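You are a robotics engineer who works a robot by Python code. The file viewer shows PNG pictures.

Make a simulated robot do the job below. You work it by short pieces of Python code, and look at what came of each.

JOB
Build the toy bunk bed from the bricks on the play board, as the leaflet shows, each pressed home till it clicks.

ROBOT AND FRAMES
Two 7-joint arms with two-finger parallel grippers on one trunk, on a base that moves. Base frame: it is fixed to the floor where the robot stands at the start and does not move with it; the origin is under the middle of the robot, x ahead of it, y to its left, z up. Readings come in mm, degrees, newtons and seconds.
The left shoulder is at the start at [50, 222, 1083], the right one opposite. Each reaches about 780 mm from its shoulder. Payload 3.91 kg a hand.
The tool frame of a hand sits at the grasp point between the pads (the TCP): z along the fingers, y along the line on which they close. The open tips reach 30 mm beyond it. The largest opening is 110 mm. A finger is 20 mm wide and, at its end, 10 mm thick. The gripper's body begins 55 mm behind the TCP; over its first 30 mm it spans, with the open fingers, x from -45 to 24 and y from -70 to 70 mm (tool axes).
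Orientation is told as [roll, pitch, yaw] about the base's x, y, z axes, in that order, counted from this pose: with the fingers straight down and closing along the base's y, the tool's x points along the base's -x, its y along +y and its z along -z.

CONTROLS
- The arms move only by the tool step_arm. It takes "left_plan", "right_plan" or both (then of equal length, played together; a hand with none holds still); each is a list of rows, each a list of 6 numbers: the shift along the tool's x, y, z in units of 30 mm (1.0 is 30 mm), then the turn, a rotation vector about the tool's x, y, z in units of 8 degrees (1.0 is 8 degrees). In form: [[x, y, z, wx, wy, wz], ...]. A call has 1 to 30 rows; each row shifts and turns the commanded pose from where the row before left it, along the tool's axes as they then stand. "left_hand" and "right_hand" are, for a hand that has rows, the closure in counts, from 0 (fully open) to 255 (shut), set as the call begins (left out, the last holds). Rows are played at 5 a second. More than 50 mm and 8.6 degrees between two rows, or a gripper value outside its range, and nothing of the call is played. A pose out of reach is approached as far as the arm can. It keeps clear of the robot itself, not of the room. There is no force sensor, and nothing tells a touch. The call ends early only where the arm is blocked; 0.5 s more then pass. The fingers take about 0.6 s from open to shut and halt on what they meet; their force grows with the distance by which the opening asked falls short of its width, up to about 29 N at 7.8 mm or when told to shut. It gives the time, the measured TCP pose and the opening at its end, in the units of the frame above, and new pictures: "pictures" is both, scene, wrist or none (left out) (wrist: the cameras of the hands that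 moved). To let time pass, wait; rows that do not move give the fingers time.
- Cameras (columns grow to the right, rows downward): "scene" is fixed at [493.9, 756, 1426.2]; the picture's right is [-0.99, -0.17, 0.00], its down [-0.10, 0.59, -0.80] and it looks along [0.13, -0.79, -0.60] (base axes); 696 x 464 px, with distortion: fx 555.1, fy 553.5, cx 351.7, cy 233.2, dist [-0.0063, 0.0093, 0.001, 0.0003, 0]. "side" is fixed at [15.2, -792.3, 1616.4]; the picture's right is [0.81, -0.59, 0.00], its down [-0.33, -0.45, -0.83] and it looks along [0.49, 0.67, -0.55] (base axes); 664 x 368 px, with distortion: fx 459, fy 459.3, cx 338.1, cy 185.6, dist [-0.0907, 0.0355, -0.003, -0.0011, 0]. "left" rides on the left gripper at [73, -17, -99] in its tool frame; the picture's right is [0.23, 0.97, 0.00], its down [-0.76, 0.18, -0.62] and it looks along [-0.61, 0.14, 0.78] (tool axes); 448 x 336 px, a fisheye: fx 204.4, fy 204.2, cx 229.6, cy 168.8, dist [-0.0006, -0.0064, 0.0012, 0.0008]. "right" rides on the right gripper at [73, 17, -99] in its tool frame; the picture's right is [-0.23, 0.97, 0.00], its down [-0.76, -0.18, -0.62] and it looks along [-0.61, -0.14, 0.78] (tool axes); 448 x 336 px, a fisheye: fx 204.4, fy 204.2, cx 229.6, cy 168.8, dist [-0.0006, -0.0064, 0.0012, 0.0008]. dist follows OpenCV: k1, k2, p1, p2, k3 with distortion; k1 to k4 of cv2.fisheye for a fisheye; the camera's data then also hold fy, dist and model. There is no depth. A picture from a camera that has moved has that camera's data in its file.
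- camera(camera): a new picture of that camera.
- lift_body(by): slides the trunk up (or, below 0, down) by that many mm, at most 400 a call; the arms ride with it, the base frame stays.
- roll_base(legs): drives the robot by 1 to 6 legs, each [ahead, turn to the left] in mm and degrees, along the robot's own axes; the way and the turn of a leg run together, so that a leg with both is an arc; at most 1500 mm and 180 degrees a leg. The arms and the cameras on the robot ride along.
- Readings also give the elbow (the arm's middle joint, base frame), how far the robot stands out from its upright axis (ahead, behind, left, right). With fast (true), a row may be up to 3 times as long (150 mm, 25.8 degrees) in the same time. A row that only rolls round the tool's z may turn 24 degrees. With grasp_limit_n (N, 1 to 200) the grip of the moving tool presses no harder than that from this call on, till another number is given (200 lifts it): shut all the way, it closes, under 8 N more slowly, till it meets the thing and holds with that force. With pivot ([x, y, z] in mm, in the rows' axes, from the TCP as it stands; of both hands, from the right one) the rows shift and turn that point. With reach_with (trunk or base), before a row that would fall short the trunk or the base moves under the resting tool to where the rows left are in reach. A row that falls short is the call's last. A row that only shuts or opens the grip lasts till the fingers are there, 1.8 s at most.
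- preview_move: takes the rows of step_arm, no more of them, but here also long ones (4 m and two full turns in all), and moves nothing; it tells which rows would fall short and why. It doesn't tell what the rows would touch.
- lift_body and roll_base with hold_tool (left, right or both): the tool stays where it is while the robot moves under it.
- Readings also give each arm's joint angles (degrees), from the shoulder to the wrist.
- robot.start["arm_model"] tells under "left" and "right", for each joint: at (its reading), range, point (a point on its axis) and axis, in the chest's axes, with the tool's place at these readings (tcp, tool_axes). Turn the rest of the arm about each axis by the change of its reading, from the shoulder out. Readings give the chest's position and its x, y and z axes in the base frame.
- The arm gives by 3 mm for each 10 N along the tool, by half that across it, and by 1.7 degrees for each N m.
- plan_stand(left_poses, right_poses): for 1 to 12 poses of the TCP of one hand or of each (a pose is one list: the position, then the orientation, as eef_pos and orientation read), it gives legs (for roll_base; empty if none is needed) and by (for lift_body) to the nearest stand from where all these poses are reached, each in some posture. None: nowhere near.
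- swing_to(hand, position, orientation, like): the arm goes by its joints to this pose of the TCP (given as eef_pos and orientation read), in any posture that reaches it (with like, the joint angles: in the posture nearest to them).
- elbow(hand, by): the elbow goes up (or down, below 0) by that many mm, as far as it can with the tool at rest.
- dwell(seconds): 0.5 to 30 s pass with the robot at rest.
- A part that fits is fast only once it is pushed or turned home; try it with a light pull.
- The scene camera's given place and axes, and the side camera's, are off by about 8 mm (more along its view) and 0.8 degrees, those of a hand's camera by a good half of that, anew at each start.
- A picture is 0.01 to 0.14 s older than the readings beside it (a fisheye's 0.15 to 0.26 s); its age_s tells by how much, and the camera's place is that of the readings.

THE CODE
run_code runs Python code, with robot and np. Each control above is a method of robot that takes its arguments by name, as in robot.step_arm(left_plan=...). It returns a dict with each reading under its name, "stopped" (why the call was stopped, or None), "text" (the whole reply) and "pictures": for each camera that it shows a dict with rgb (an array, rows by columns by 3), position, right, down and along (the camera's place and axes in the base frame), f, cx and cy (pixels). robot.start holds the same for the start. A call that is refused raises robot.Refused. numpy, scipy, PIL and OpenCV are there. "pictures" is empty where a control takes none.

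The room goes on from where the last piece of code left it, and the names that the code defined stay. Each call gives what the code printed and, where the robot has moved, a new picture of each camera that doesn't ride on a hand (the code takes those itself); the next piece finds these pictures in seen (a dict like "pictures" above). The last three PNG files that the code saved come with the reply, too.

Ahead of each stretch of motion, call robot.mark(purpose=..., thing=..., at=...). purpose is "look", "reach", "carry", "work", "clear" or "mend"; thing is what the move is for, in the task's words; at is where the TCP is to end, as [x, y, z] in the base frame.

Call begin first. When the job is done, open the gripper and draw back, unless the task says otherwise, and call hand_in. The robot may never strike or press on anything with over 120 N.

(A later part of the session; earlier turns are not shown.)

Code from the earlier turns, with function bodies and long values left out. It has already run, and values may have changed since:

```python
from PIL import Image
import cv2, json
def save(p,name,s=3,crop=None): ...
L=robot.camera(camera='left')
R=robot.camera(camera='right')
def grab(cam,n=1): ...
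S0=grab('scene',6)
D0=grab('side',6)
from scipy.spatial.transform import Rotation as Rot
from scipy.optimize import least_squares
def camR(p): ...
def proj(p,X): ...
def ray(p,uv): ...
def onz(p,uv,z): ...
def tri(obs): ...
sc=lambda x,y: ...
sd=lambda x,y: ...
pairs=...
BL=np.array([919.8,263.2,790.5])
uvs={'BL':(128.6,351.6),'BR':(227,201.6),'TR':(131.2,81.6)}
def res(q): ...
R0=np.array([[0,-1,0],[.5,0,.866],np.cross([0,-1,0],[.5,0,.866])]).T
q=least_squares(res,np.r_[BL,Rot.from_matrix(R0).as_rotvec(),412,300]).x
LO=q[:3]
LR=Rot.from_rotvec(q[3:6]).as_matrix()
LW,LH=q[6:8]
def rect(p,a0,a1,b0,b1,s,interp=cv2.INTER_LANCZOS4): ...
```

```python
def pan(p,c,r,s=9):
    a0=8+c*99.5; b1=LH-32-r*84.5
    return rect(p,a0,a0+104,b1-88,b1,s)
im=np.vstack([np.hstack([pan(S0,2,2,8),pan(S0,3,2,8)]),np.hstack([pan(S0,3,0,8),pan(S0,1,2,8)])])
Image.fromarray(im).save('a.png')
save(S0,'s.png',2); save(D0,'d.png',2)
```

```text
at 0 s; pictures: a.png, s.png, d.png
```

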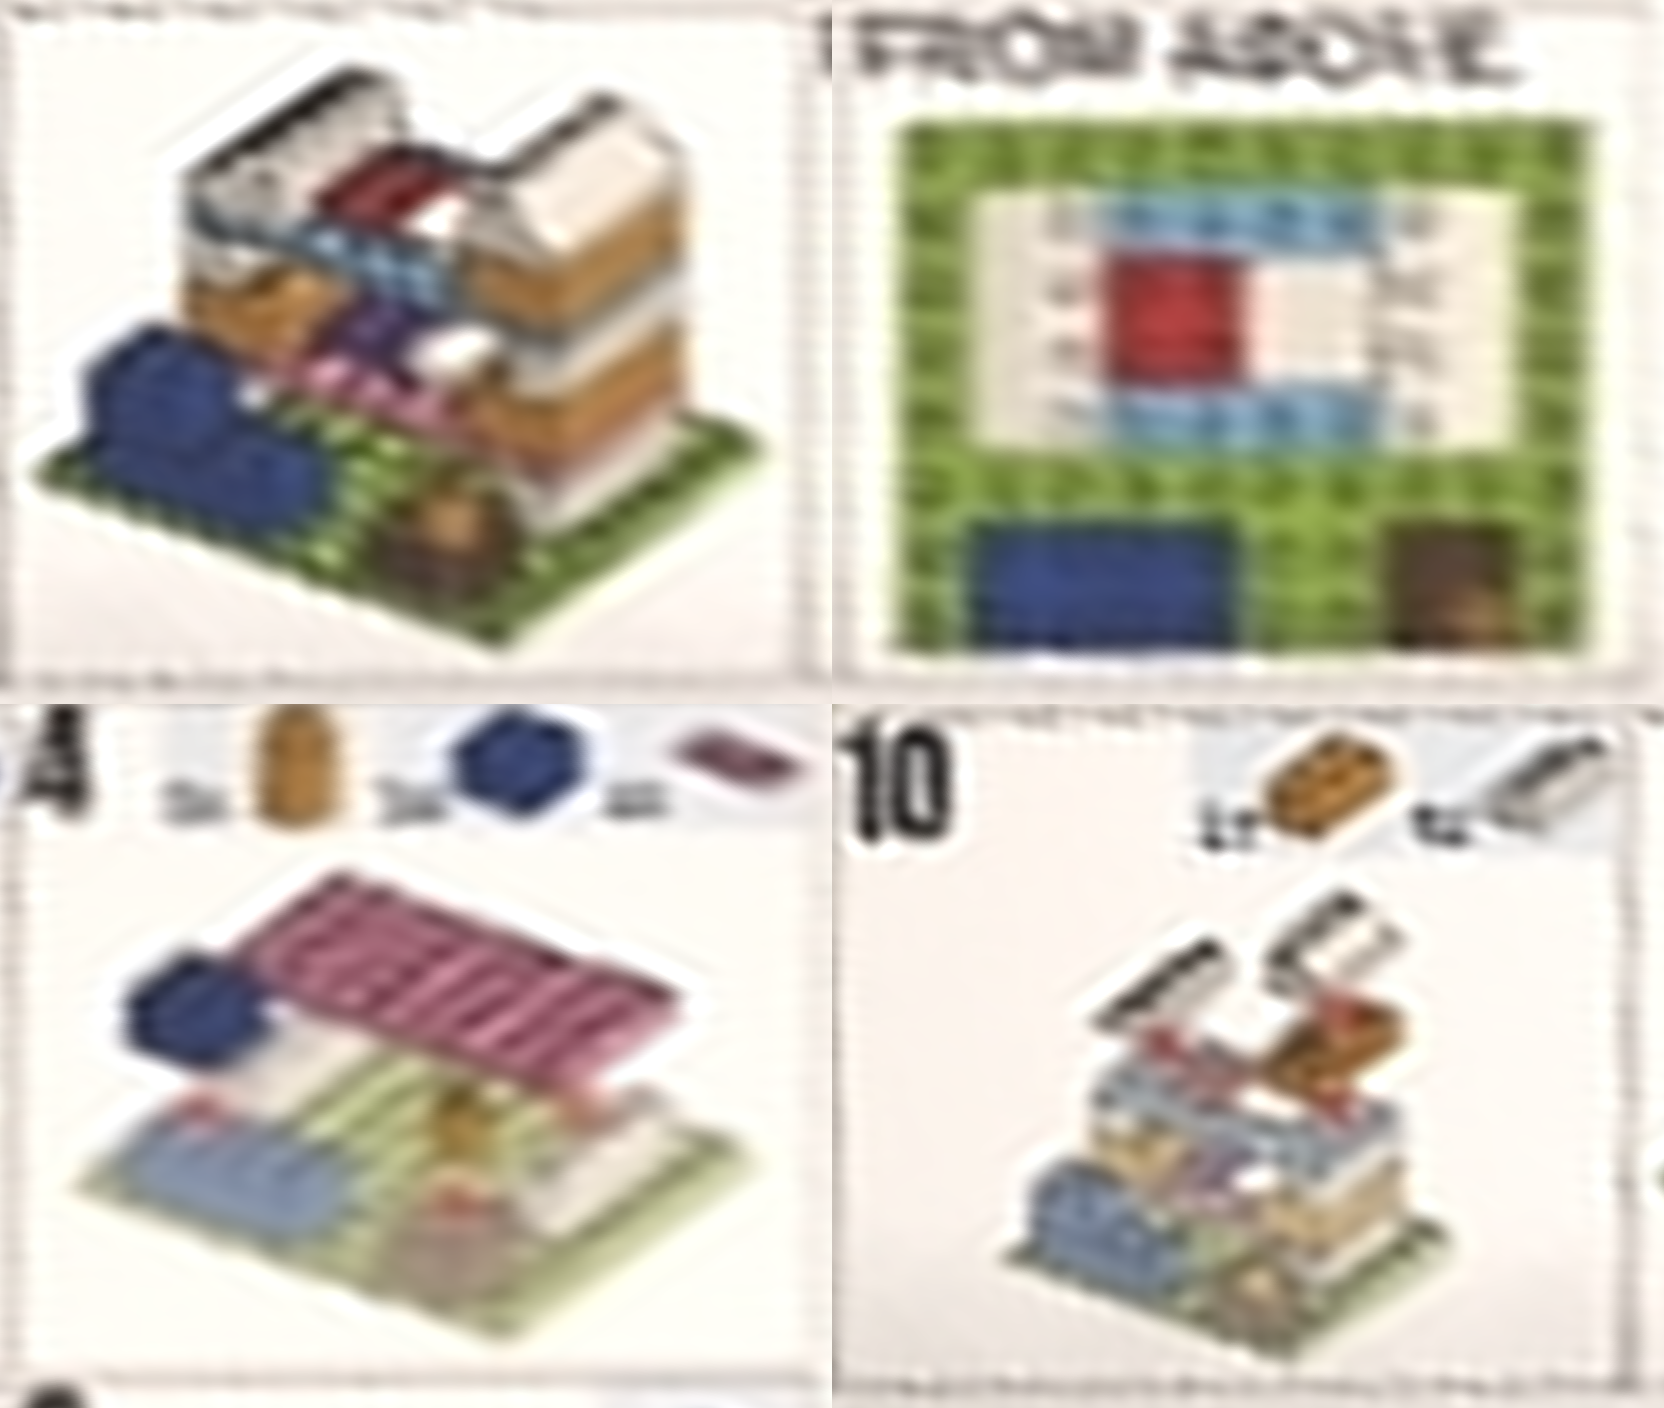

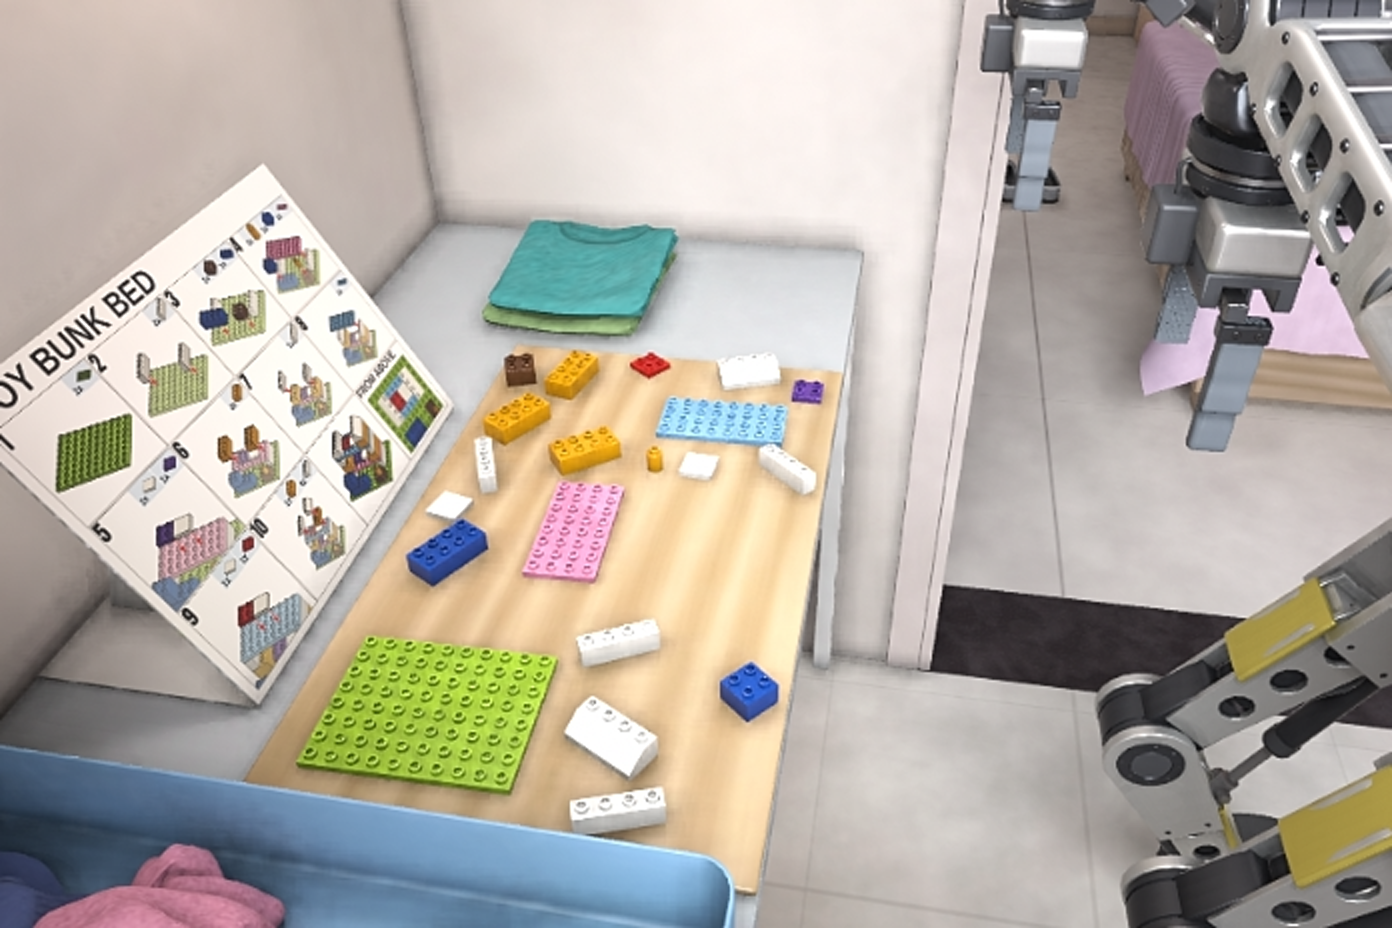

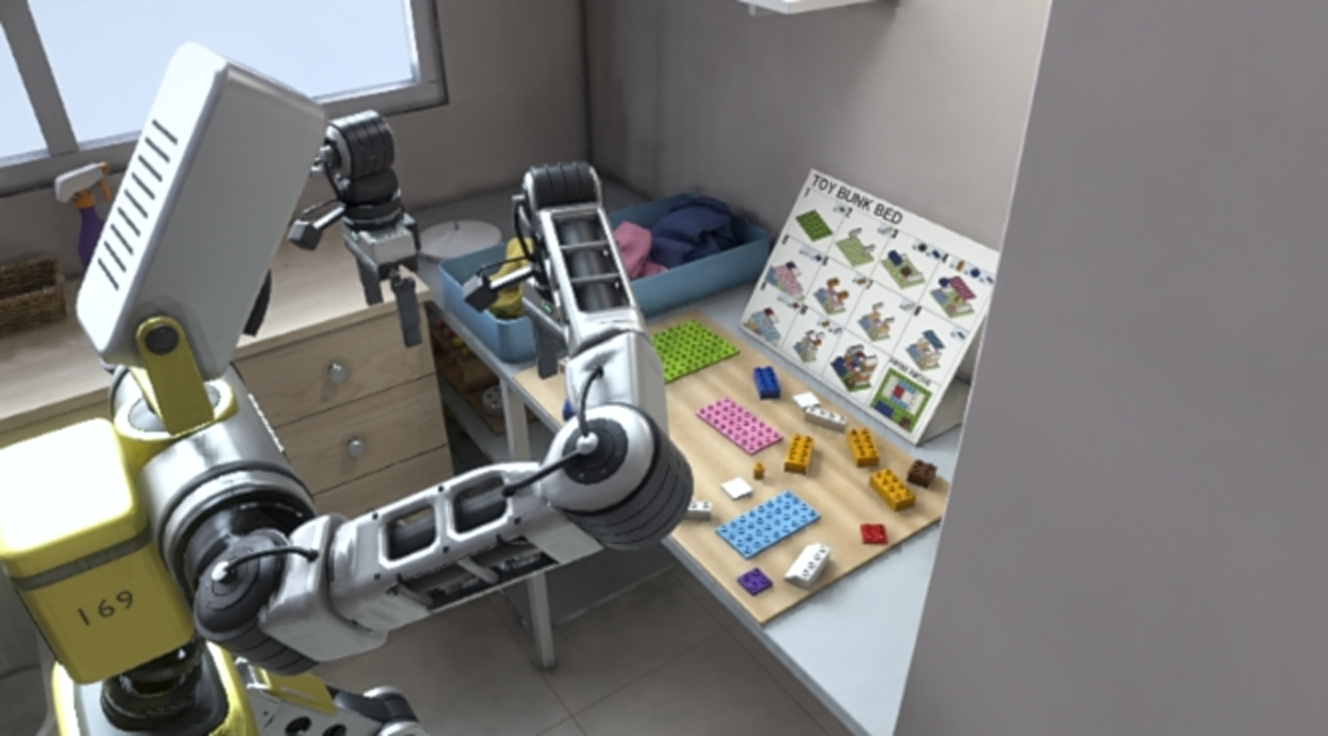

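```python
h=lambda x,y:((x+.5)/2-.5,(y+.5)/2-.5)
L0=L['pictures']['left']; R0p=R['pictures']['right']
print('table NR corner',onz(S0,h(863,252),787),'far R',onz(S0,h(440,222),787))
print('doorframe floor',onz(S0,h(930,670),0),'leg R',onz(S0,h(822,667),0),'leg L',onz(D0,h(546,667),0))
print('board corners',[onz(S0,h(*u),792).round() for u in [(841,372),(517,346),(757,893),(247,778)]])
print('knee R',tri([(S0,h(1135,700)),(L0,h(318,10))]),'knee L',tri([(S0,h(1160,885)),(L0,h(453,20))]))
print('bin rim',tri([(S0,h(725,870)),(D0,h(505,320))]))
print('bin rim pts z=880',[onz(S0,h(*u),875).round() for u in [(0,745),(350,800),(700,853)]], [onz(D0,h(*u),875).round() for u in [(768,232),(650,275),(505,320)]])
print('dresser corner',tri([(D0,h(428,292)),(L0,h(737,385))]))
print('shelf',ray(D0,h(790,12)), D0['position'])
# part positions (top centres)
tops={'w14a':((718,625),811),'w14b':((715,963),811),'slopeA':((715,800),811),'blue22':((978,722),811),'blue24':((372,443),811),'tileA':((378,366),798),'w14c':((450,273),811),
'or1':((648,248),811),'or2':((513,183),811),'or3':((625,94),811),'brown':((520,83),811),'red':((780,86),798),'slopeB':((975,78),811),'purple':((1097,140),798),'lamp':((789,262),811),'tileB':((878,287),798),'w14d':((1055,282),811),'pink':((632,417),798),'lblue':((928,201),798),'green':((345,780),798)}
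for k,(u,z) in tops.items(): print(k,onz(S0,sc(*u),z).round())
```

```text
table NR corner [ 511.92771193 -574.87605617  787.        ] far R [1084.42677973 -571.08563071  787.        ]
doorframe floor [ 331.81206187 -606.07006667    0.        ] leg R [ 515.39882694 -581.78879589    0.        ] leg L [5.45298151e+02 4.10904469e+02 2.27373675e-13]
board corners [array([ 519., -269.,  792.]), array([ 879., -263.,  792.]), array([528., 359., 792.]), array([887., 331., 792.])]
knee R (array([174.78559603, -91.14808038, 529.55568595]), [array([2.4, 1.2]), array([-1. ,  1.3])]) knee L (array([168.24457891, 114.52521613, 507.71248269]), [array([6.8, 2.6]), array([-2.1,  2.9])])
bin rim (array([543.62660513, 398.597318  , 873.24425026]), [array([-0.7, -0.4]), array([-0.3,  0.1])])
bin rim pts z=880 [array([999., 389., 875.]), array([768., 391., 875.]), array([558., 392., 875.])] [array([1102.,  398.,  875.]), array([820., 386., 875.]), array([543., 396., 875.])]
dresser corner (array([521.19267734, 679.2501945 , 806.49522977]), [array([-0.3,  0.7]), array([0.1, 0.8])])
shelf [ 0.66723628  0.71617588 -0.20446256] [  15.2 -792.3 1616.4]
w14a [660. 169. 811.]
w14b [626. 320. 811.]
slopeA [642. 254. 811.]
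blue22 [555. 202. 811.]
blue24 [829.  89. 811.]
tileA [853.  24. 798.]
w14c [836. -33. 811.]
or1 [750. -68. 811.]
or2 [ 830. -111.  811.]
or3 [ 797. -201.  811.]
brown [ 855. -202.  811.]
red [ 723. -243.  798.]
slopeB [ 618. -248.  811.]
purple [ 550. -218.  798.]
lamp [682. -68. 811.]
tileB [640. -73. 798.]
w14d [557. -74. 811.]
pink [730.  39. 798.]
lblue [ 628. -148.  798.]
green [780. 256. 798.]
at 0 s; pictures: none, as the robot has not moved
```

```python
AM=robot.start['arm_model']
def fk(side,q,full=False):
    m=AM[side]; Rm=np.eye(3); t=np.zeros(3); pts=[];axs=[]
    for i in range(7):
        a=np.array(m['axis'][i]); a=a/np.linalg.norm(a); p=np.array(m['point'][i])
        pts.append(Rm@p+t); axs.append(Rm@a)
        Ri=Rot.from_rotvec(a*np.radians(q[i]-m['at'][i])).as_matrix()
        t=t+Rm@(p-Ri@p); Rm=Rm@Ri
    P=Rm@np.array(m['tcp'])+t; T=Rm@np.array(m['tool_axes']).T
    return (P,T,np.array(pts),np.array(axs)) if full else (P,T)
R0t=np.diag([-1.,1,-1])
def Rori(o): return Rot.from_euler('xyz',o,degrees=True).as_matrix()@R0t
def oriR(Rm): return Rot.from_matrix(Rm@R0t.T).as_euler('xyz',degrees=True)
def ik(side,P,T,q0,it=60):
    rg=np.array(AM[side]['range']); q=np.array(q0,float); mid=rg.mean(1); hw=(rg[:,1]-rg[:,0])/2
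    for i in range(it):
        p,t,pts,axs=fk(side,q,True)
        e=np.r_[(P-p)/300,Rot.from_matrix(T@t.T).as_rotvec()]
        J=np.vstack([np.cross(axs,p-pts).T/300,axs.T])
        Ji=J.T@np.linalg.inv(J@J.T+1e-4*np.eye(6))
        g=-((q-mid)/hw)**7*0.15
        dq=np.degrees(Ji@e+(np.eye(7)-Ji@J)@g*(i<it-8)); n=np.abs(dq).max()
        q=np.clip(q+dq*min(1,15/n),rg[:,0],rg[:,1])
    p,t,pts,axs=fk(side,q,True)
    err=np.linalg.norm(P-p)+np.degrees(np.linalg.norm(Rot.from_matrix(T@t.T).as_rotvec()))
    return q,err,np.minimum(q-rg[:,0],rg[:,1]-q),pts[3]
PP={k:onz(S0,sc(*u),z) for k,(u,z) in tops.items()}
def evalstand(side,bx,by,hd,cz,verbose=False):
    Rz=Rot.from_euler('z',hd,degrees=True).as_matrix(); C=np.array([bx,by,cz])
    T=[(k,np.array([v[0],v[1],825])) for k,v in PP.items() if k in('w14b','blue22','brown','purple','w14d','tileA','slopeB','lblue')]
    T+=[('b1',np.array([836,300,835.])),('b2',np.array([836,272,960.])),('b3',np.array([724,208,835.])),('up_w14d',np.array([557,-74,920.]))]
    worst=1e9
    for k,P in T:
        q,err,mg,el=ik(side,Rz.T@(P-C),Rz.T@Rori([0,0,0]),AM[side]['at'],40)
        m=mg[:6].min() if err<1 else -err
        m=min(m,q[3]-25)
        if verbose: print(k,q.round(),round(err,1),round(m),(Rz@el+C).round())
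        worst=min(worst,m)
    return worst
import time; t0=time.time()
for bx,by,hd in [(300,200,0),(330,220,0),(330,170,0),(300,170,15),(280,200,20),(260,200,30),(300,120,20),(300,230,10)]:
    print(bx,by,hd,[round(evalstand('right',bx,by,hd,cz)) for cz in (1083,1140,1200)])
print(time.time()-t0)
```

```text
300 200 0 [-28, -23, -103]
330 220 0 [-32, -35, -12]
330 170 0 [-48, -52, -143]
300 170 15 [-75, -85, -61]
280 200 20 [-53, -60, -37]
260 200 30 [-49, -58, -33]
300 120 20 [-110, -119, -95]
300 230 10 [-29, -33, -9]
10.977604866027832
at 0 s; pictures: none, as the robot has not moved
```

```python
evalstand('right',300,230,10,1140,True); print()
evalstand('right',300,200,0,1083,True)
```

```text
w14b [  82.    8. -106.  101. -101.   75.  -74.] 0.0 31 [ 681.   49. 1095.]
blue22 [  79.   28. -110.  132. -114.   78.  -62.] 0.0 12 [ 671.  -54. 1083.]
tileA [  79.   47.  -97.   78.  -94.   74. -138.] 0.0 41 [ 633. -145. 1097.]
brown [  75.   63.  -92.   58.  -87.   73. -172.] 3.1 -3 [ 578. -206. 1099.]
slopeB [  73.  108. -103.  109.  -95.   61. -169.] 0.0 35 [ 369. -277. 1157.]
purple [  64.  118. -103.  123. -100.   54. -163.] 0.0 21 [ 325. -268. 1189.]
w14d [  64.  101. -103.  142. -119.   64. -123.] 0.0 2 [ 405. -278. 1152.]
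lblue [  71.  100. -100.  122. -104.   63. -145.] 0.0 22 [ 407. -278. 1148.]
b1 [  81.    5.  -99.   54.  -92.   77. -120.] 0.0 28 [ 678.   67. 1090.]
b2 [  96.   12.  -99.   65.  -81.   86. -118.] 0.0 29 [ 685.   27. 1169.]
b3 [  83.   30. -103.  101. -100.   75.  -97.] 0.0 40 [ 671.  -65. 1101.]
up_w14d [  82.  111.  -93.  144.  -97.   82. -131.] 32.5 -33 [ 353. -276. 1151.]

w14b [  89.   -8. -102.   89.  -91.   78.  -83.] 0.0 15 [ 642.   38. 1074.]
blue22 [  92.   11. -106.  124.  -97.   76.  -67.] 0.0 20 [ 645.  -63. 1088.]
tileA [  86.   28.  -97.   67.  -90.   80. -140.] 0.0 35 [ 622. -143. 1063.]
brown [  84.   46.  -94.   54.  -89.   81. -172.] 0.0 29 [ 570. -222. 1059.]
slopeB [  82.   94.  -95.  113.  -95.   77. -161.] 0.0 31 [ 347. -320. 1081.]
purple [  78.  106.  -95.  129.  -98.   75. -156.] 0.0 15 [ 290. -314. 1094.]
w14d [  80.   82.  -98.  143. -106.   80. -118.] 0.0 1 [ 408. -315. 1070.]
lblue [  82.   84.  -96.  123.  -99.   79. -140.] 0.0 21 [ 401. -316. 1074.]
b1 [  84.  -23.  -95.   16.  -90.   84. -138.] 28.3 -28 [ 615.  112. 1053.]
b2 [ 100.  -14.  -96.   34.  -78.   93. -132.] 0.0 9 [ 629.   71. 1129.]
b3 [  90.   12. -101.   90.  -89.   79. -102.] 0.0 35 [ 645.  -64. 1081.]
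up_w14d [  99.   84.  -92.  144.  -83.   93. -119.] 5.0 -5 [ 401. -316. 1091.]
at 0 s; pictures: none, as the robot has not moved
```

```python
def topview(p,z,x0,x1,y0,y1,s,grid=50,interp=cv2.INTER_CUBIC):
    # picture up = +x, picture left = +y
    xs=x1-(np.arange(int((x1-x0)*s))+.5)/s; ys=y1-(np.arange(int((y1-y0)*s))+.5)/s
    Y,X=np.meshgrid(ys,xs); uv=proj(p,np.stack([X,Y,np.full_like(X,z)],-1)).astype(np.float32)
    im=cv2.remap(p['rgb'],uv[...,0],uv[...,1],interp).copy()
    if grid:
        for x in np.arange(np.ceil(x0/grid)*grid,x1,grid):
            r=int((x1-x)*s); cv2.line(im,(0,r),(12,r),(0,0,0),1); cv2.putText(im,str(int(x)),(14,r+4),0,.45,(0,0,0),1)
            for y in np.arange(np.ceil(y0/grid)*grid,y1,grid):
                cv2.drawMarker(im,(int((y1-y)*s),r),(255,0,255),0,5,1)
        for y in np.arange(np.ceil(y0/grid)*grid,y1,grid):
            c=int((y1-y)*s); cv2.line(im,(c,0),(c,12),(0,0,0),1); cv2.putText(im,str(int(y)),(c-12,26),0,.45,(0,0,0),1)
    return im
Image.fromarray(topview(S0,811,500,910,-300,400,2.5)).save('a.png')
Image.fromarray(topview(D0,811,500,910,-300,400,2.5)).save('b.png')
```

```text
at 0 s; pictures: a.png, b.png
```

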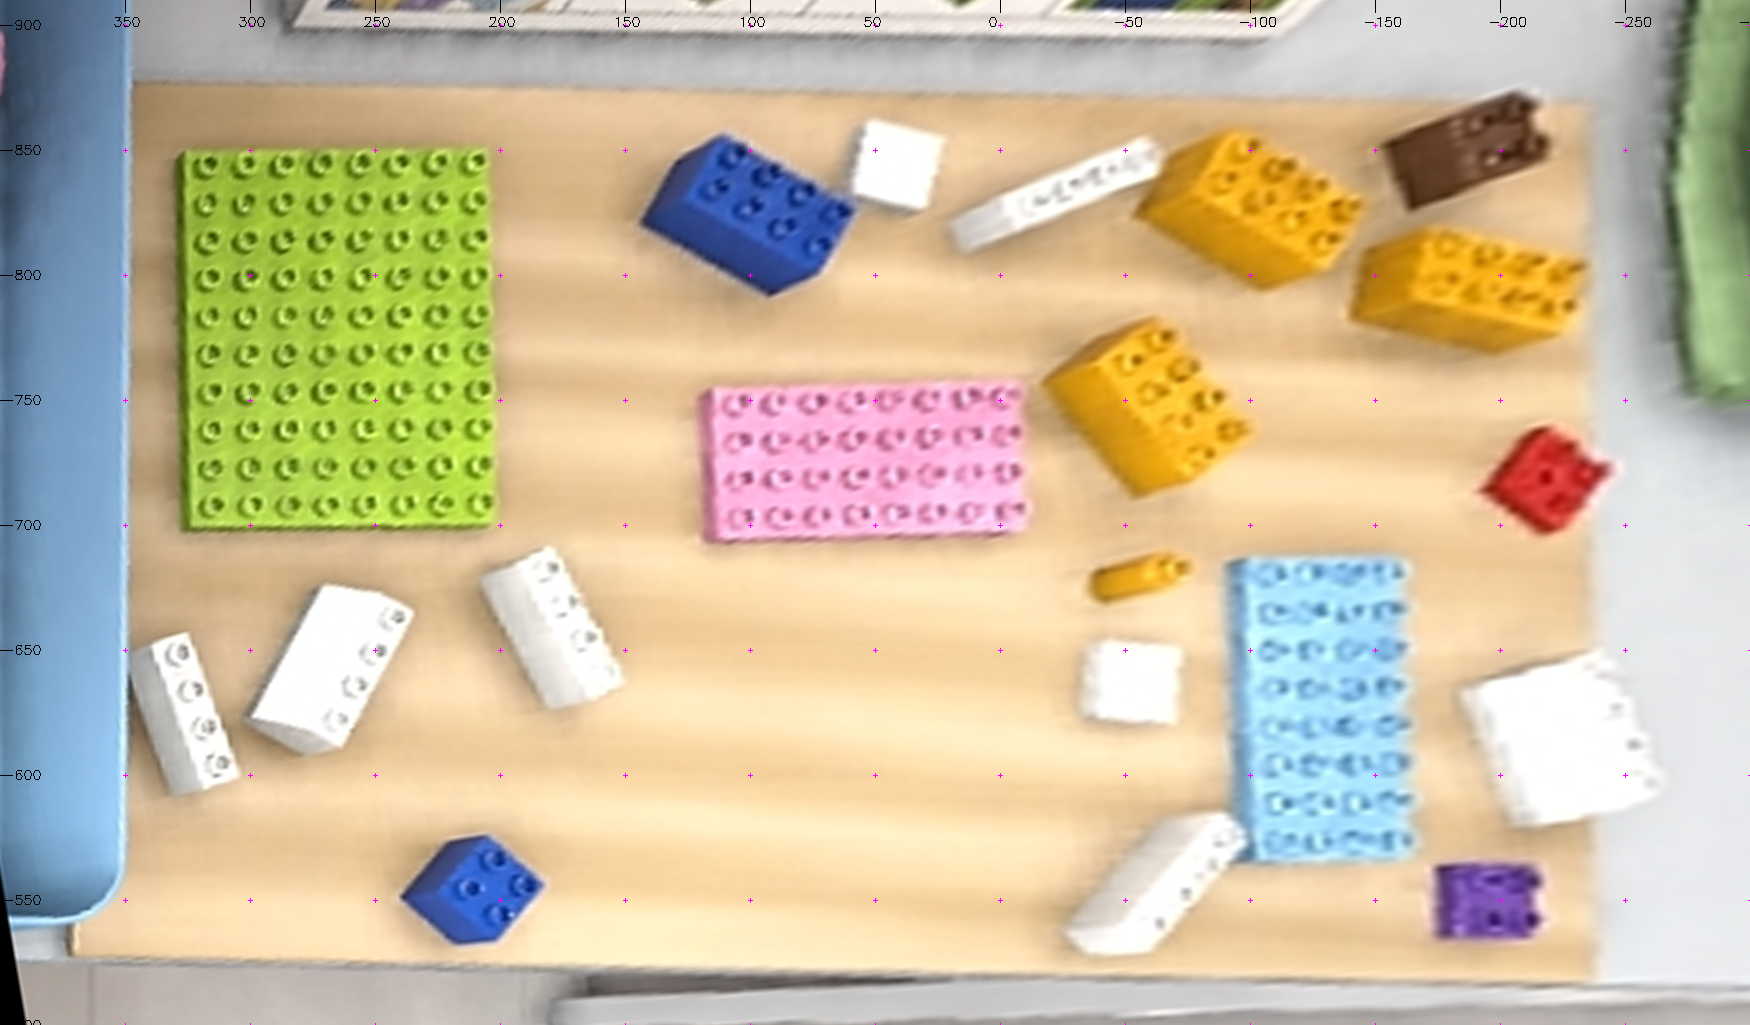

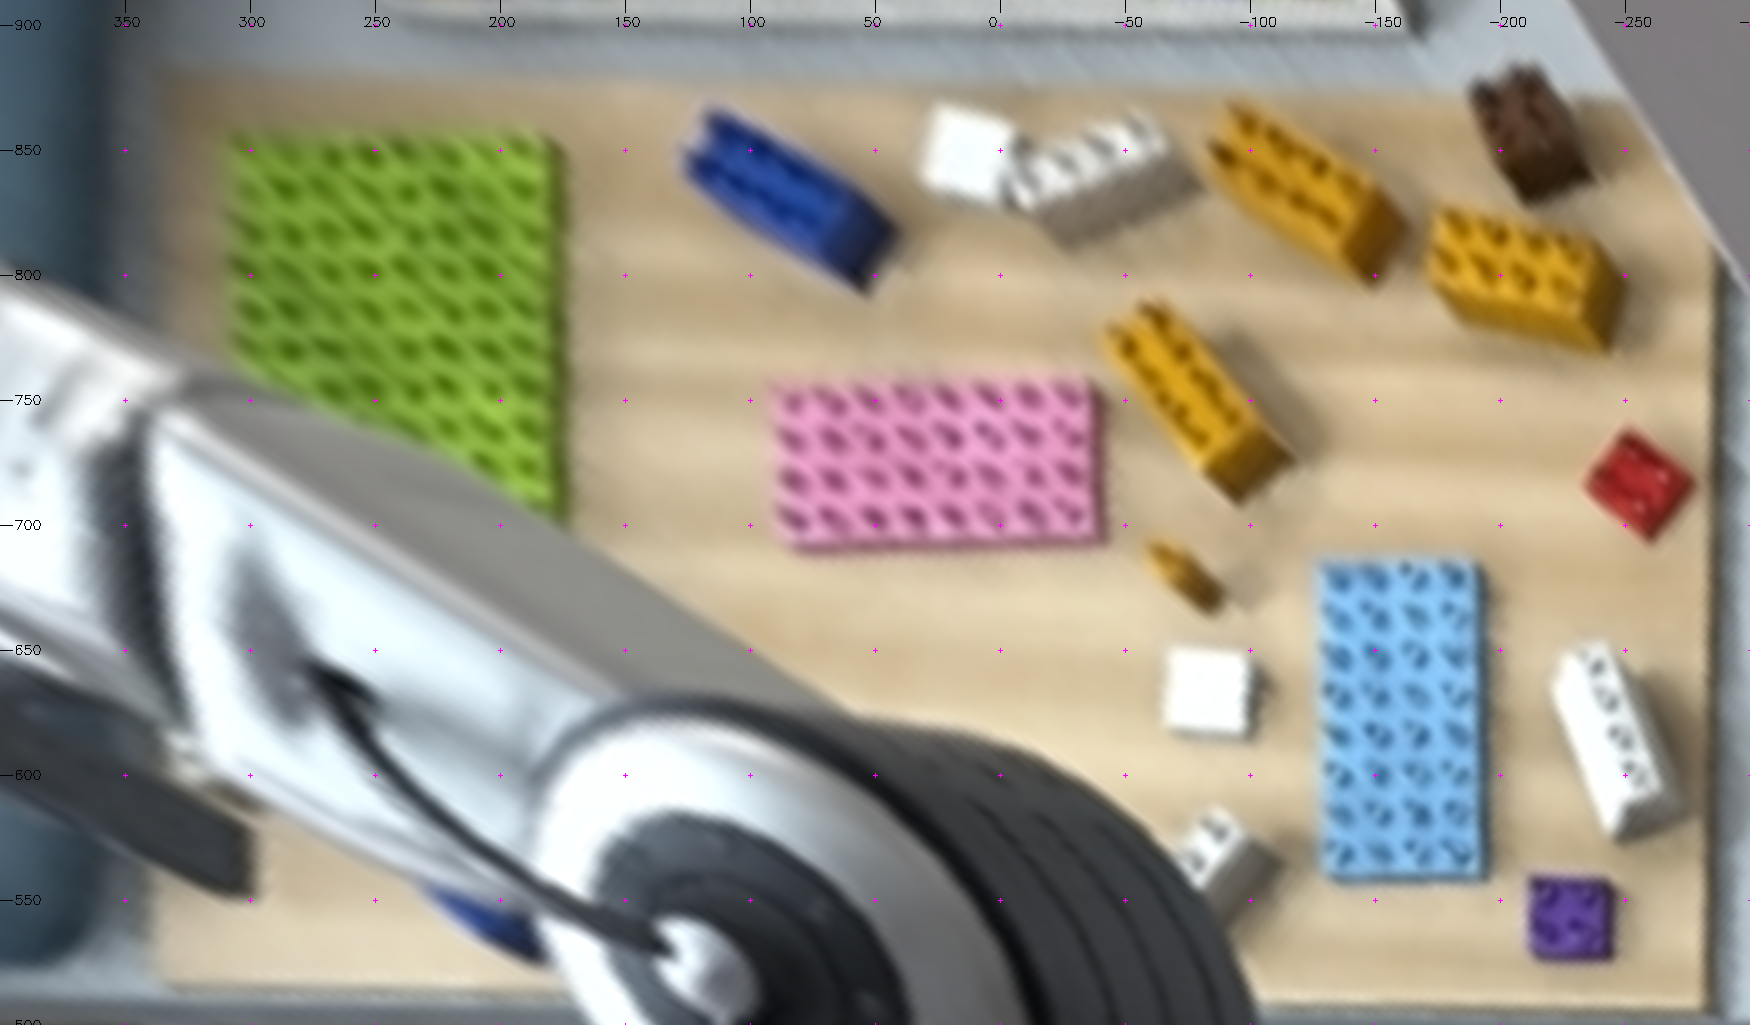

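```python
picks={'w14a':-152,'w14b':-160,'w14c':-67,'w14d':-37,'or1':-141,'or2':-120,'or3':-103,'blue24':-118,'pink':-88,'lblue':-179,'brown':-158,'blue22':-132,'purple':-180,'red':-128,'tileA':-105,'tileB':-183,'slopeA':-119,'slopeB':-248}
def evalstand(bx,by,hd,cz,verbose=False):
    side='right'
    Rz=Rot.from_euler('z',hd,degrees=True).as_matrix(); C=np.array([bx,by,cz])
    T=[(k,np.array([PP[k][0],PP[k][1],826]),picks[k]) for k in('w14b','blue22','brown','purple','w14d','slopeB')]
    T+=[('b1',np.array([828,304,838.]),-180),('b2',np.array([836,240,960.]),-90),('up_w14d',np.array([557,-74,880.]),-37),('up_b22',np.array([555,202,880.]),-132)]
    out=[]
    for k,P,ps in T:
        q0=np.array([85,50,-98,95,-92,78,np.clip(-125-ps,-170,170)])
        q,err,mg,el=ik(side,Rz.T@(P-C),Rz.T@Rori([0,0,ps]),q0,25)
        m=mg.min() if err<1 else -err
        m=min(m,(q[3]-25)/2)
        if verbose: print(k,q.round(),round(err,1),round(m),(Rz@el+C).round())
        out.append(round(m))
    return out
for sx,sy in [(370,40),(370,70),(355,55),(385,60)]:
  for hd in (10,20):
    c,s=np.cos(np.radians(hd)),np.sin(np.radians(hd))
    bx,by=sx-50*c-222*s, sy-50*s+222*c
    for cz in (1083,1130): print(sx,sy,hd,round(bx),round(by),cz,evalstand(bx,by,hd,cz))
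```

```text
370 40 10 282 250 1083 [34, 8, 13, 23, 2, 37, 17, 21, 0, 6]
370 40 10 282 250 1130 [36, 11, 11, 26, 6, 39, 15, 22, 2, 7]
370 40 20 247 232 1083 [34, 8, 13, 15, 2, 28, 17, 21, 0, 6]
370 40 20 247 232 1130 [37, 11, 11, 21, 6, 32, 15, 22, 2, 7]
370 70 10 282 280 1083 [33, 4, 9, 24, 5, 37, 20, 23, 4, 2]
370 70 10 282 280 1130 [36, 7, 6, 29, 9, 36, 18, 24, 5, 3]
370 70 20 247 262 1083 [33, 4, 9, 15, 5, 28, 20, 22, 4, 2]
370 70 20 247 262 1130 [36, 7, 6, 20, 9, 32, 18, 24, 5, 3]
355 55 10 267 265 1083 [34, 8, 7, 27, 6, 38, 15, 19, 4, 6]
355 55 10 267 265 1130 [36, 12, 4, 30, 10, 36, 13, 20, 6, 8]
355 55 20 232 247 1083 [34, 8, 7, 18, 6, 30, 15, 19, 4, 6]
355 55 20 232 247 1130 [37, 12, 4, 23, 10, 34, 13, 20, 6, 8]
385 60 10 297 270 1083 [32, 3, 14, 22, 2, 35, 21, 23, -1, 1]
385 60 10 297 270 1130 [35, 6, 12, 26, 6, 38, 20, 26, 1, 2]
385 60 20 262 252 1083 [32, 3, 14, 12, 2, 25, 21, 23, -1, 1]
385 60 20 262 252 1130 [35, 6, 12, 18, 6, 29, 20, 26, 1, 2]
at 0 s; pictures: none, as the robot has not moved
```

```python
from scipy.spatial.transform import Slerp
ST={'last':robot.start}
def meas(side='right',r=None):
    r=r or ST['last']; return np.array(r[side+'_eef_pos'],float),Rori(r[side+'_orientation'])
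def Rz_(psi): return Rori([0,0,psi])
def yaw_near(Rm,ref):
    y=oriR(Rm)[2]; return y+360*round((ref-y)/360)
def mkpath(start,wps,v=42,w=8.0,rnd=25,ease=2.0):
    """start,wps: (P,[roll,pitch,yaw]) with yaw unwrapped. returns list of (P,R) per row"""
    pts=np.array([np.r_[p,o] for p,o in [start]+list(wps)],float)
    dense=[pts[0]]
    for i in range(1,len(pts)):
        if i<len(pts)-1:
            a,b,c=pts[i-1],pts[i],pts[i+1]
            la=max(np.linalg.norm((b-a)[:3]),1e-6); lb=max(np.linalg.norm((c-b)[:3]),1e-6)
            s=b+(a-b)*min(rnd/la,.5); e=b+(c-b)*min(rnd/lb,.5)
            for t in np.linspace(0,1,12): dense.append((1-t)**2*s+2*t*(1-t)*b+t*t*e)
        else: dense.append(pts[i])
    dense=np.array(dense); d=np.diff(dense,axis=0)
    c=np.maximum(np.linalg.norm(d[:,:3],axis=1)/v,np.linalg.norm(d[:,3:],axis=1)/w)+1e-9
    S=np.r_[0,np.cumsum(c)]; T=S[-1]
    n=max(1,int(np.ceil(T+ease*min(1,T/1.5)-1e-6)))
    k=np.arange(n)+.5; vel=np.minimum(1,np.minimum(k,n-k)/max(ease,1e-3)); u=np.cumsum(vel)/vel.sum()*T
    out=np.array([np.interp(u,S,dense[:,j]) for j in range(6)]).T
    return [(x[:3],Rori(x[3:])) for x in out]
def torows(P,Rm,poses):
    rows=[]
    for p,r in poses:
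        rows.append(list(np.r_[Rm.T@(p-P)/30,np.degrees(Rot.from_matrix(Rm.T@r).as_rotvec())/8].round(5)))
        P,Rm=p,r
    return [[float(x) for x in r] for r in rows]
P,Rm=meas('left')
rowsL=torows(P,Rm,mkpath((P,oriR(Rm)),[([215,340,925],[0,0,25])]))
print(len(rowsL)); print(robot.preview_move(left_plan=rowsL)['text'])
for u in [(100,280),(60,310),(0,330)]: print(onz(D0,h(*u),820).round())
print(ik('left',np.array([215,340,925-1083.]),Rz_(25),AM['left']['at']))
print(proj(D0,S0['position']))
```

```text
9
left hand would fall short: row 7, 8 (row 7: joint 4 at its end (1 is at the shoulder); short by 37.0 mm and 4.0 degrees; the last pose is in reach with the trunk moved by -100.0 mm; with reach_with the robot looks for a place from which the rows are in reach)
[  21. 1085.  820.]
[-59. 999. 820.]
[-157.  984.  820.]
(array([  81.6522017 ,  106.80654415,  -73.33973658,  144.        ,
        -81.41561072,   92.6901098 , -114.3213161 ]), np.float64(17.227829568213036), array([88.3477983 , 40.19345585, 73.66026342,  0.        , 82.58438928,
       22.3098902 , 57.6786839 ]), array([-16.23875976, 512.65868237,  15.47896653]))
[167.26851543 -36.98061093]
at 0 s; pictures: scene, side
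```

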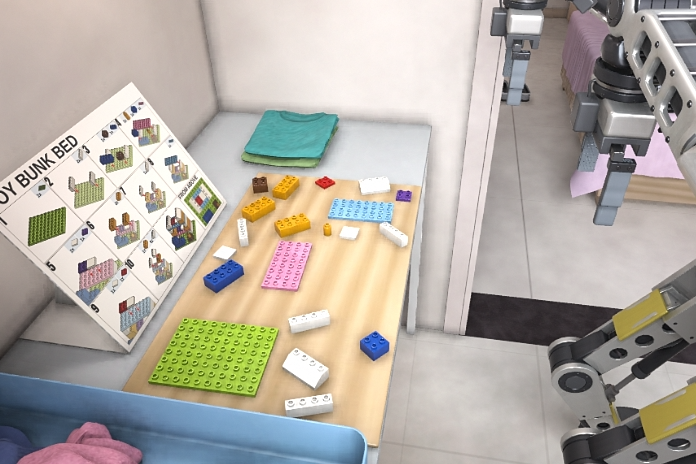

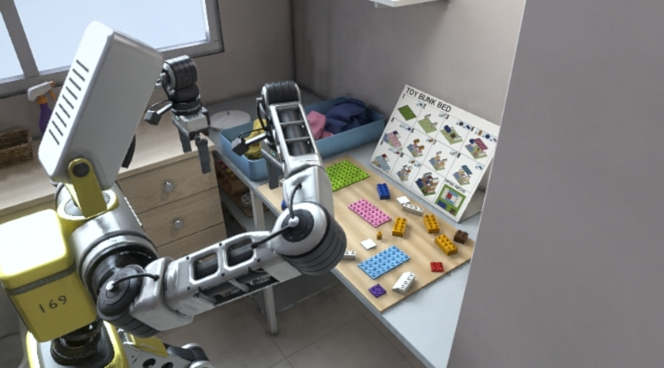

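```python
P,Rm=meas('left')
rowsL=torows(P,Rm,mkpath((P,oriR(Rm)),[([215,405,965],[0,0,30])]))
pv=robot.preview_move(left_plan=rowsL)['text']; print(pv)
def legs_end(legs,x=0,y=0,th=0):
    for d,a in legs:
        a=np.radians(a)
        if abs(a)<1e-6: x+=d*np.cos(th); y+=d*np.sin(th)
        else: r=d/a; x+=r*(np.sin(th+a)-np.sin(th)); y+=r*(np.cos(th)-np.cos(th+a))
        th+=a
    return np.array([x,y,np.degrees(th)])
s=least_squares(lambda q:(legs_end([[90,q[0]],[q[1],0],[90,12-q[0]]])-[270,262,12])[:2],[54,200]).x
legs=[[90,round(s[0],1)],[round(s[1],1),0],[90,round(12-s[0],1)]]; legs=[[float(a),float(b)] for a,b in legs]; print(legs)
if 'short' not in pv:
    robot.mark(purpose='clear',thing='left hand, out of the way of the play board',at=[215,405,965])
    r=robot.step_arm(left_plan=rowsL); print(r['stopped'],r['left_eef_pos'],r['left_elbow'])
    robot.mark(purpose='reach',thing='the bricks on the play board',at=[673,220,1107])
    r=robot.roll_base(legs=legs); print(r['text']); ST['last']=r
```

```text
every row is in reach
[[90.0, 55.3], [210.8, 0.0], [90.0, -43.3]]
None [212.7, 405.0, 963.6] [-42.8, 502.7, 1063.1]
t: 8.6
left_eef_pos: [388.9, 712.0, 963.3]
left_orientation: [0.0, 0.0, 43.0]
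left_width: 109.9
left_joint angles: [104.2, 112.2, -83.6, 136.2, -79.3, 107.4, -124.6]
left_elbow: [115.6, 750.3, 1064.9]
right_eef_pos: [675.3, 234.7, 1107.1]
right_orientation: [0.1, -0.1, 12.9]
right_width: 110.0
right_joint angles: [117.6, 34.7, -83.7, 99.7, -63.0, 106.8, -109.5]
right_elbow: [624.1, -36.4, 1204.2]
trunk travel left (down, up): [-327.0, 156.0]
robot x, y, heading: [272.1, 272.3, 13.1]
stands out: [430.0, 293.0, 565.0, 438.0]
chest position: [271.2, 268.2, 1084.1]
chest axes: [[0.9743, 0.2255, -0.0002], [-0.2255, 0.9743, 0.0001], [0.0002, -0.0001, 1.0]]
at 9 s; pictures: scene, side
```

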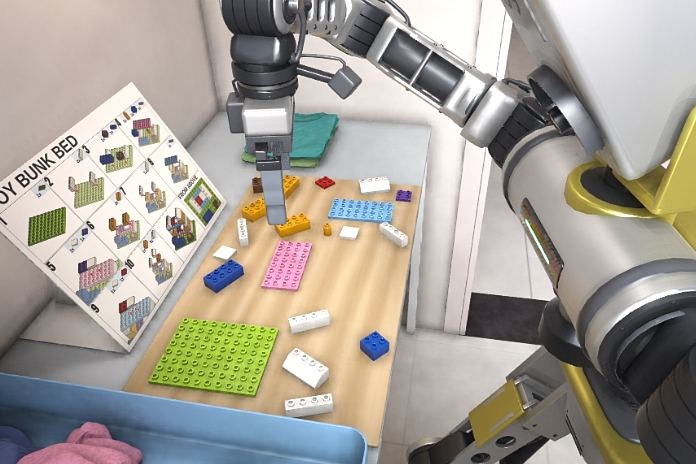

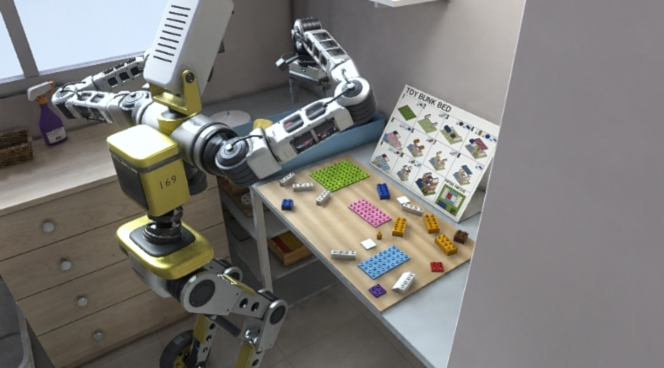

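```python
LOG=[]
def shot(tag,n=2):
    rs=[robot.camera(camera='right') for i in range(n)]
    p=dict(rs[-1]['pictures']['right']); p['rgb']=np.mean([q['pictures']['right']['rgb'].astype(np.float32) for q in rs],0).round().astype(np.uint8)
    p['tag']=tag; p['P'],p['R']=meas(); p['width']=ST['last']['right_width']; p['q']=ST['last']['right_joint angles']
    LOG.append(p); return p
r=robot.camera(camera='right'); print(r.keys())
p=shot('stand',3); save(p,'r.png',3)
print(p['R'].T@(p['position']-p['P']), camR(p)@p['R'])
print(R0p['position'],meas('right',robot.start)[1].T@(R0p['position']-meas('right',robot.start)[0]))
```

```text
dict_keys(['stopped', 'text', 'taken', 'pictures'])
[ 74.18670581  17.7172001  -99.39886066] [[-2.28907047e-01  9.73467829e-01 -1.46361428e-06]
 [-7.61935306e-01 -1.79224538e-01 -6.22284873e-01]
 [-6.05778880e-01 -1.42370148e-01  7.82711185e-01]]
[ 311.1 -107.2 1207.3] [  74.15648216   17.94502677 -100.09841241]
at 9 s; pictures: r.png
```

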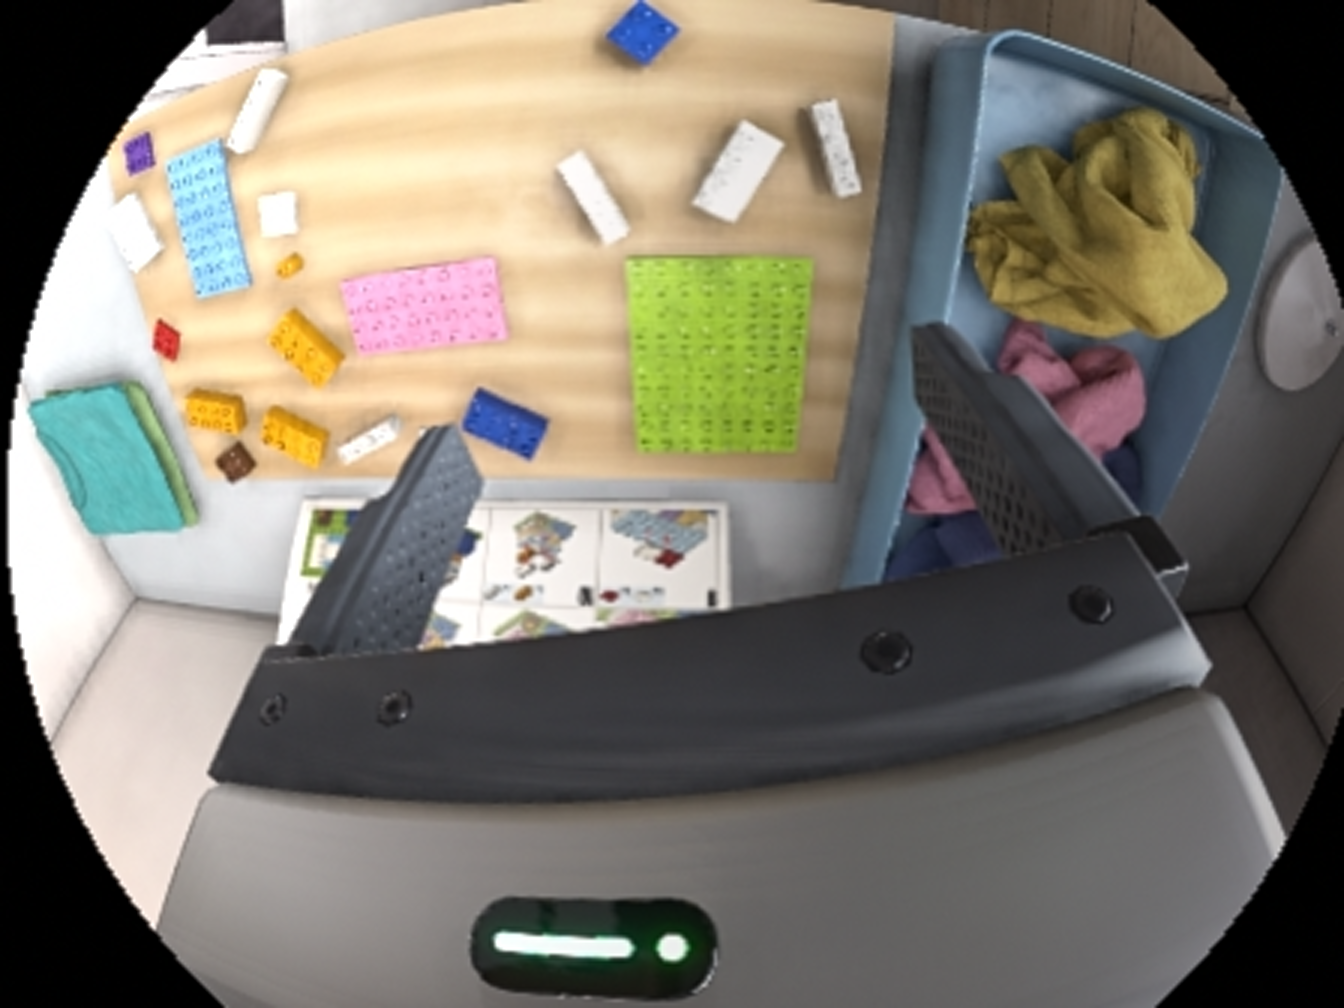

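```python
Image.fromarray(topview(p,811,500,910,-300,400,2.5)).save('a.png')
t3=lambda x,y:((x+.5)/3-.5,(y+.5)/3-.5)
g=[t3(626,257),t3(814,257),t3(797,451),t3(640,452)]
for z in (790,798,806):
    X=onz(p,g,z); print(z,X.round(1).tolist(),np.linalg.norm(X-np.roll(X,1,0),axis=1).round(1))
# finger tips in the picture against nominal places
for y in (-55,55):
    print([ (proj(p,p['P']+p['R']@np.array([x,y,30]))*3+1).round() for x in (-10,10)])
```

```text
790 [[710.6, 191.7, 790.0], [709.6, 321.5, 790.0], [872.3, 322.4, 790.0], [872.8, 194.0, 790.0]] [162.3 129.8 162.7 128.4]
798 [[708.5, 192.5, 798.0], [707.5, 319.8, 798.0], [867.1, 320.7, 798.0], [867.6, 194.8, 798.0]] [159.1 127.3 159.6 125.9]
806 [[706.3, 193.4, 806.0], [705.3, 318.1, 806.0], [861.8, 319.0, 806.0], [862.3, 195.6, 806.0]] [156.  124.8 156.5 123.4]
[array([502., 495.]), array([472., 435.])]
[array([910., 416.]), array([906., 345.])]
at 9 s; pictures: a.png
```

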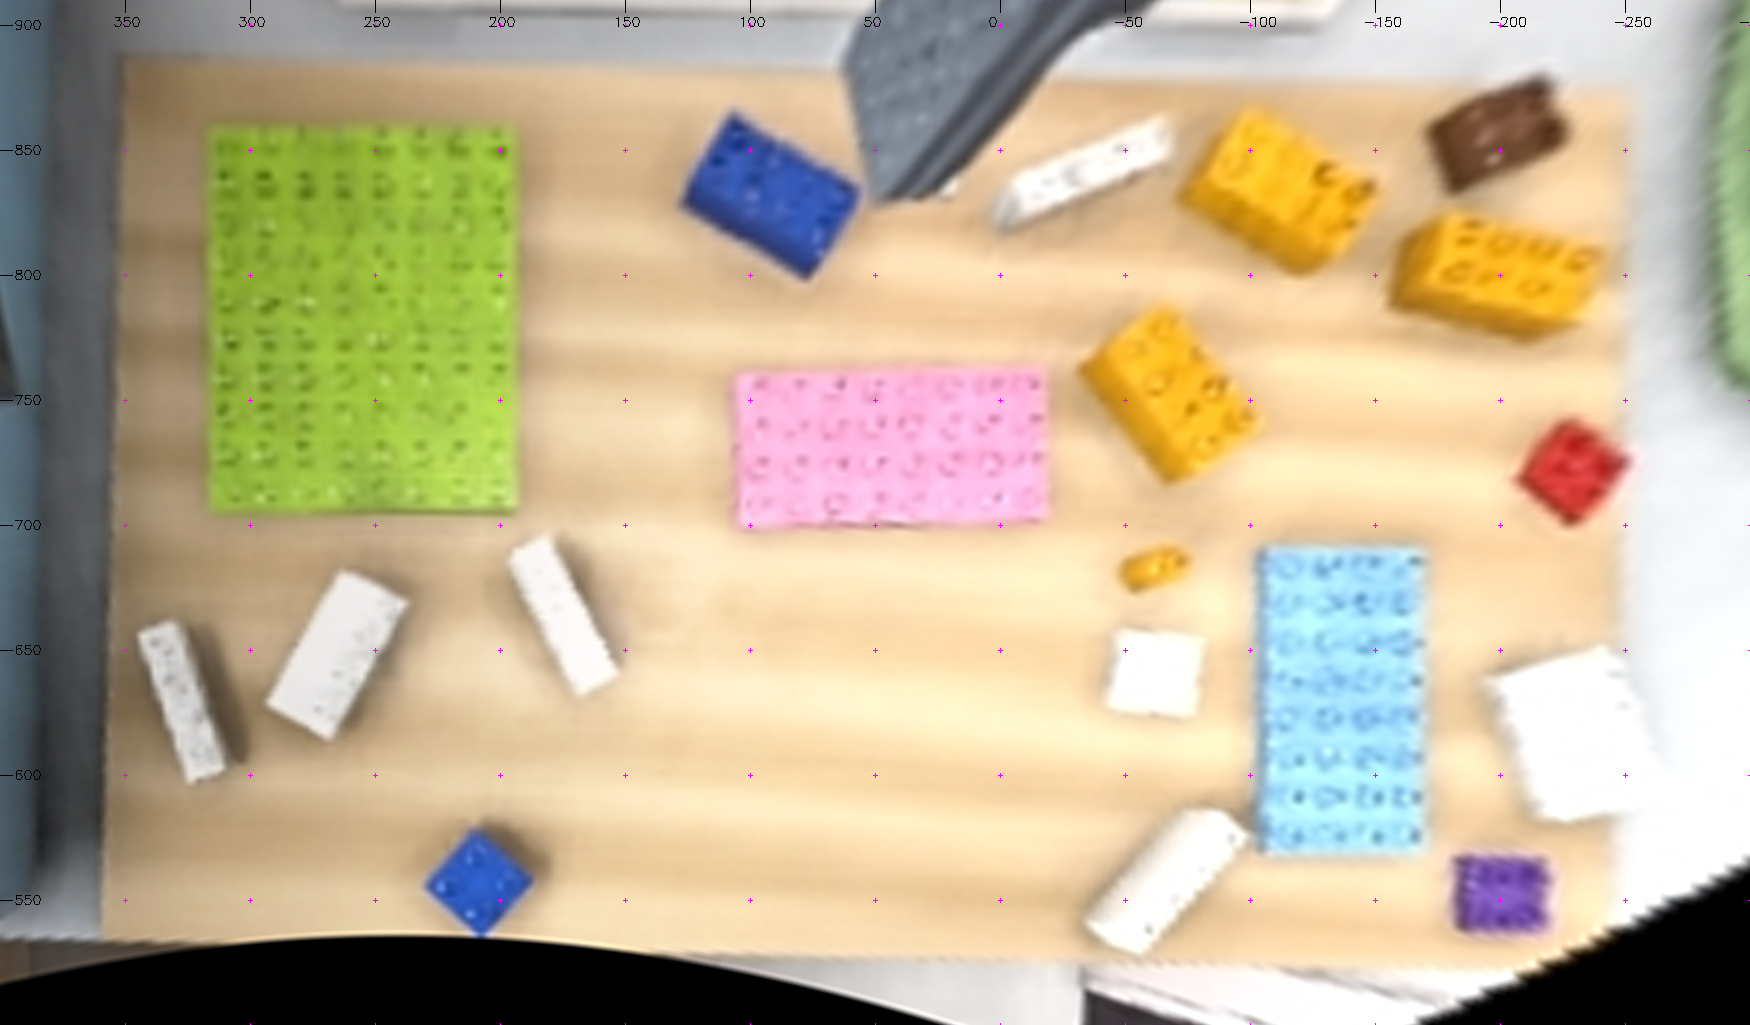

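```python
CMD={'P':meas()[0].copy(),'o':oriR(meas()[1]).copy()}
HIST=[]
def cnt(w): return int(round(np.clip(255*(1-w/110),0,255)))
def play(poses,w=None,lim=None,extra=0):
    rows=torows(CMD['P'],Rori(CMD['o']),poses)+[[0.]*6]*extra
    kw={}
    if w is not None: kw['right_hand']=cnt(w)
    if lim is not None: kw['grasp_limit_n']=lim
    r=robot.step_arm(right_plan=rows,**kw); ST['last']=r
    P,Rm=poses[-1]; o=oriR(Rm); return r,P,o
def go(wps,w=None,lim=None,v=42,rnd=25,ease=2.0,extra=0,quiet=False,wmax=8.0):
    wps=[(np.array(p,float),np.array([0,0,o],float) if np.isscalar(o) else np.array(o,float)) for p,o in wps]
    poses=mkpath((CMD['P'],CMD['o']),wps,v=v,rnd=rnd,ease=ease,w=wmax)
    assert len(poses)+extra<=30,len(poses)
    r,_,_=play(poses,w,lim,extra)
    CMD['P'],CMD['o']=wps[-1][0].copy(),wps[-1][1].copy()
    return rep(r,len(poses),quiet)
def rep(r,n=0,quiet=False):
    P,Rm=meas(); e=P-CMD['P']; eo=np.degrees(Rot.from_matrix(Rm@Rori(CMD['o']).T).as_rotvec())
    HIST.append((r['t'],CMD['P'].copy(),CMD['o'].copy(),P,eo,r['right_width']))
    if not quiet or r['stopped']: print('t',r['t'],'rows',n,'stop',r['stopped'],'P',P,'err',e.round(1),eo.round(2),'w',r['right_width'],'q',np.round(r['right_joint angles']).astype(int).tolist(),'chest',r['chest position'])
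    return r
robot.mark(purpose='reach',thing='first white 1x4 brick (step 2)',at=[661,172,890])
r=go([([661,172,890],28)],w=50)
print(r['text'])
p=shot('pre_w14a',3); save(p,'r.png',3)
print(p['R'].T@(p['position']-p['P']))
```

```text
t 10.5 rows 8 stop None P [660.3 171.6 890.8] err [-0.7 -0.4  0.8] [0.04 0.14 0.1 ] w 50.4 q [98, 52, -99, 124, -88, 85, -124] chest [273.4, 268.1, 1083.3]
t: 10.5
left_eef_pos: [389.1, 712.1, 963.3]
left_orientation: [0.0, 0.1, 43.1]
left_width: 109.9
left_joint angles: [104.4, 112.1, -83.3, 136.1, -79.0, 107.7, -124.5]
left_elbow: [119.7, 753.6, 1062.9]
right_eef_pos: [660.3, 171.6, 890.8]
right_orientation: [0.1, 0.1, 28.1]
right_width: 50.4
right_joint angles: [98.0, 52.4, -99.4, 124.3, -87.6, 84.7, -123.7]
right_elbow: [613.6, -111.8, 1105.4]
right joints allow a turn about the tool's z of: [290.0, -40.0]
trunk travel left (down, up): [-327.0, 156.0]
robot x, y, heading: [272.2, 272.3, 13.1]
stands out: [404.0, 293.0, 566.0, 508.0]
chest position: [273.4, 268.1, 1083.3]
chest axes: [[0.9743, 0.2251, 0.0], [-0.2251, 0.9743, 0.0], [0.0001, 0.0, 1.0]]
[ 73.09307818  18.58973359 -98.74028422]
at 10 s; pictures: scene, side, r.png
```

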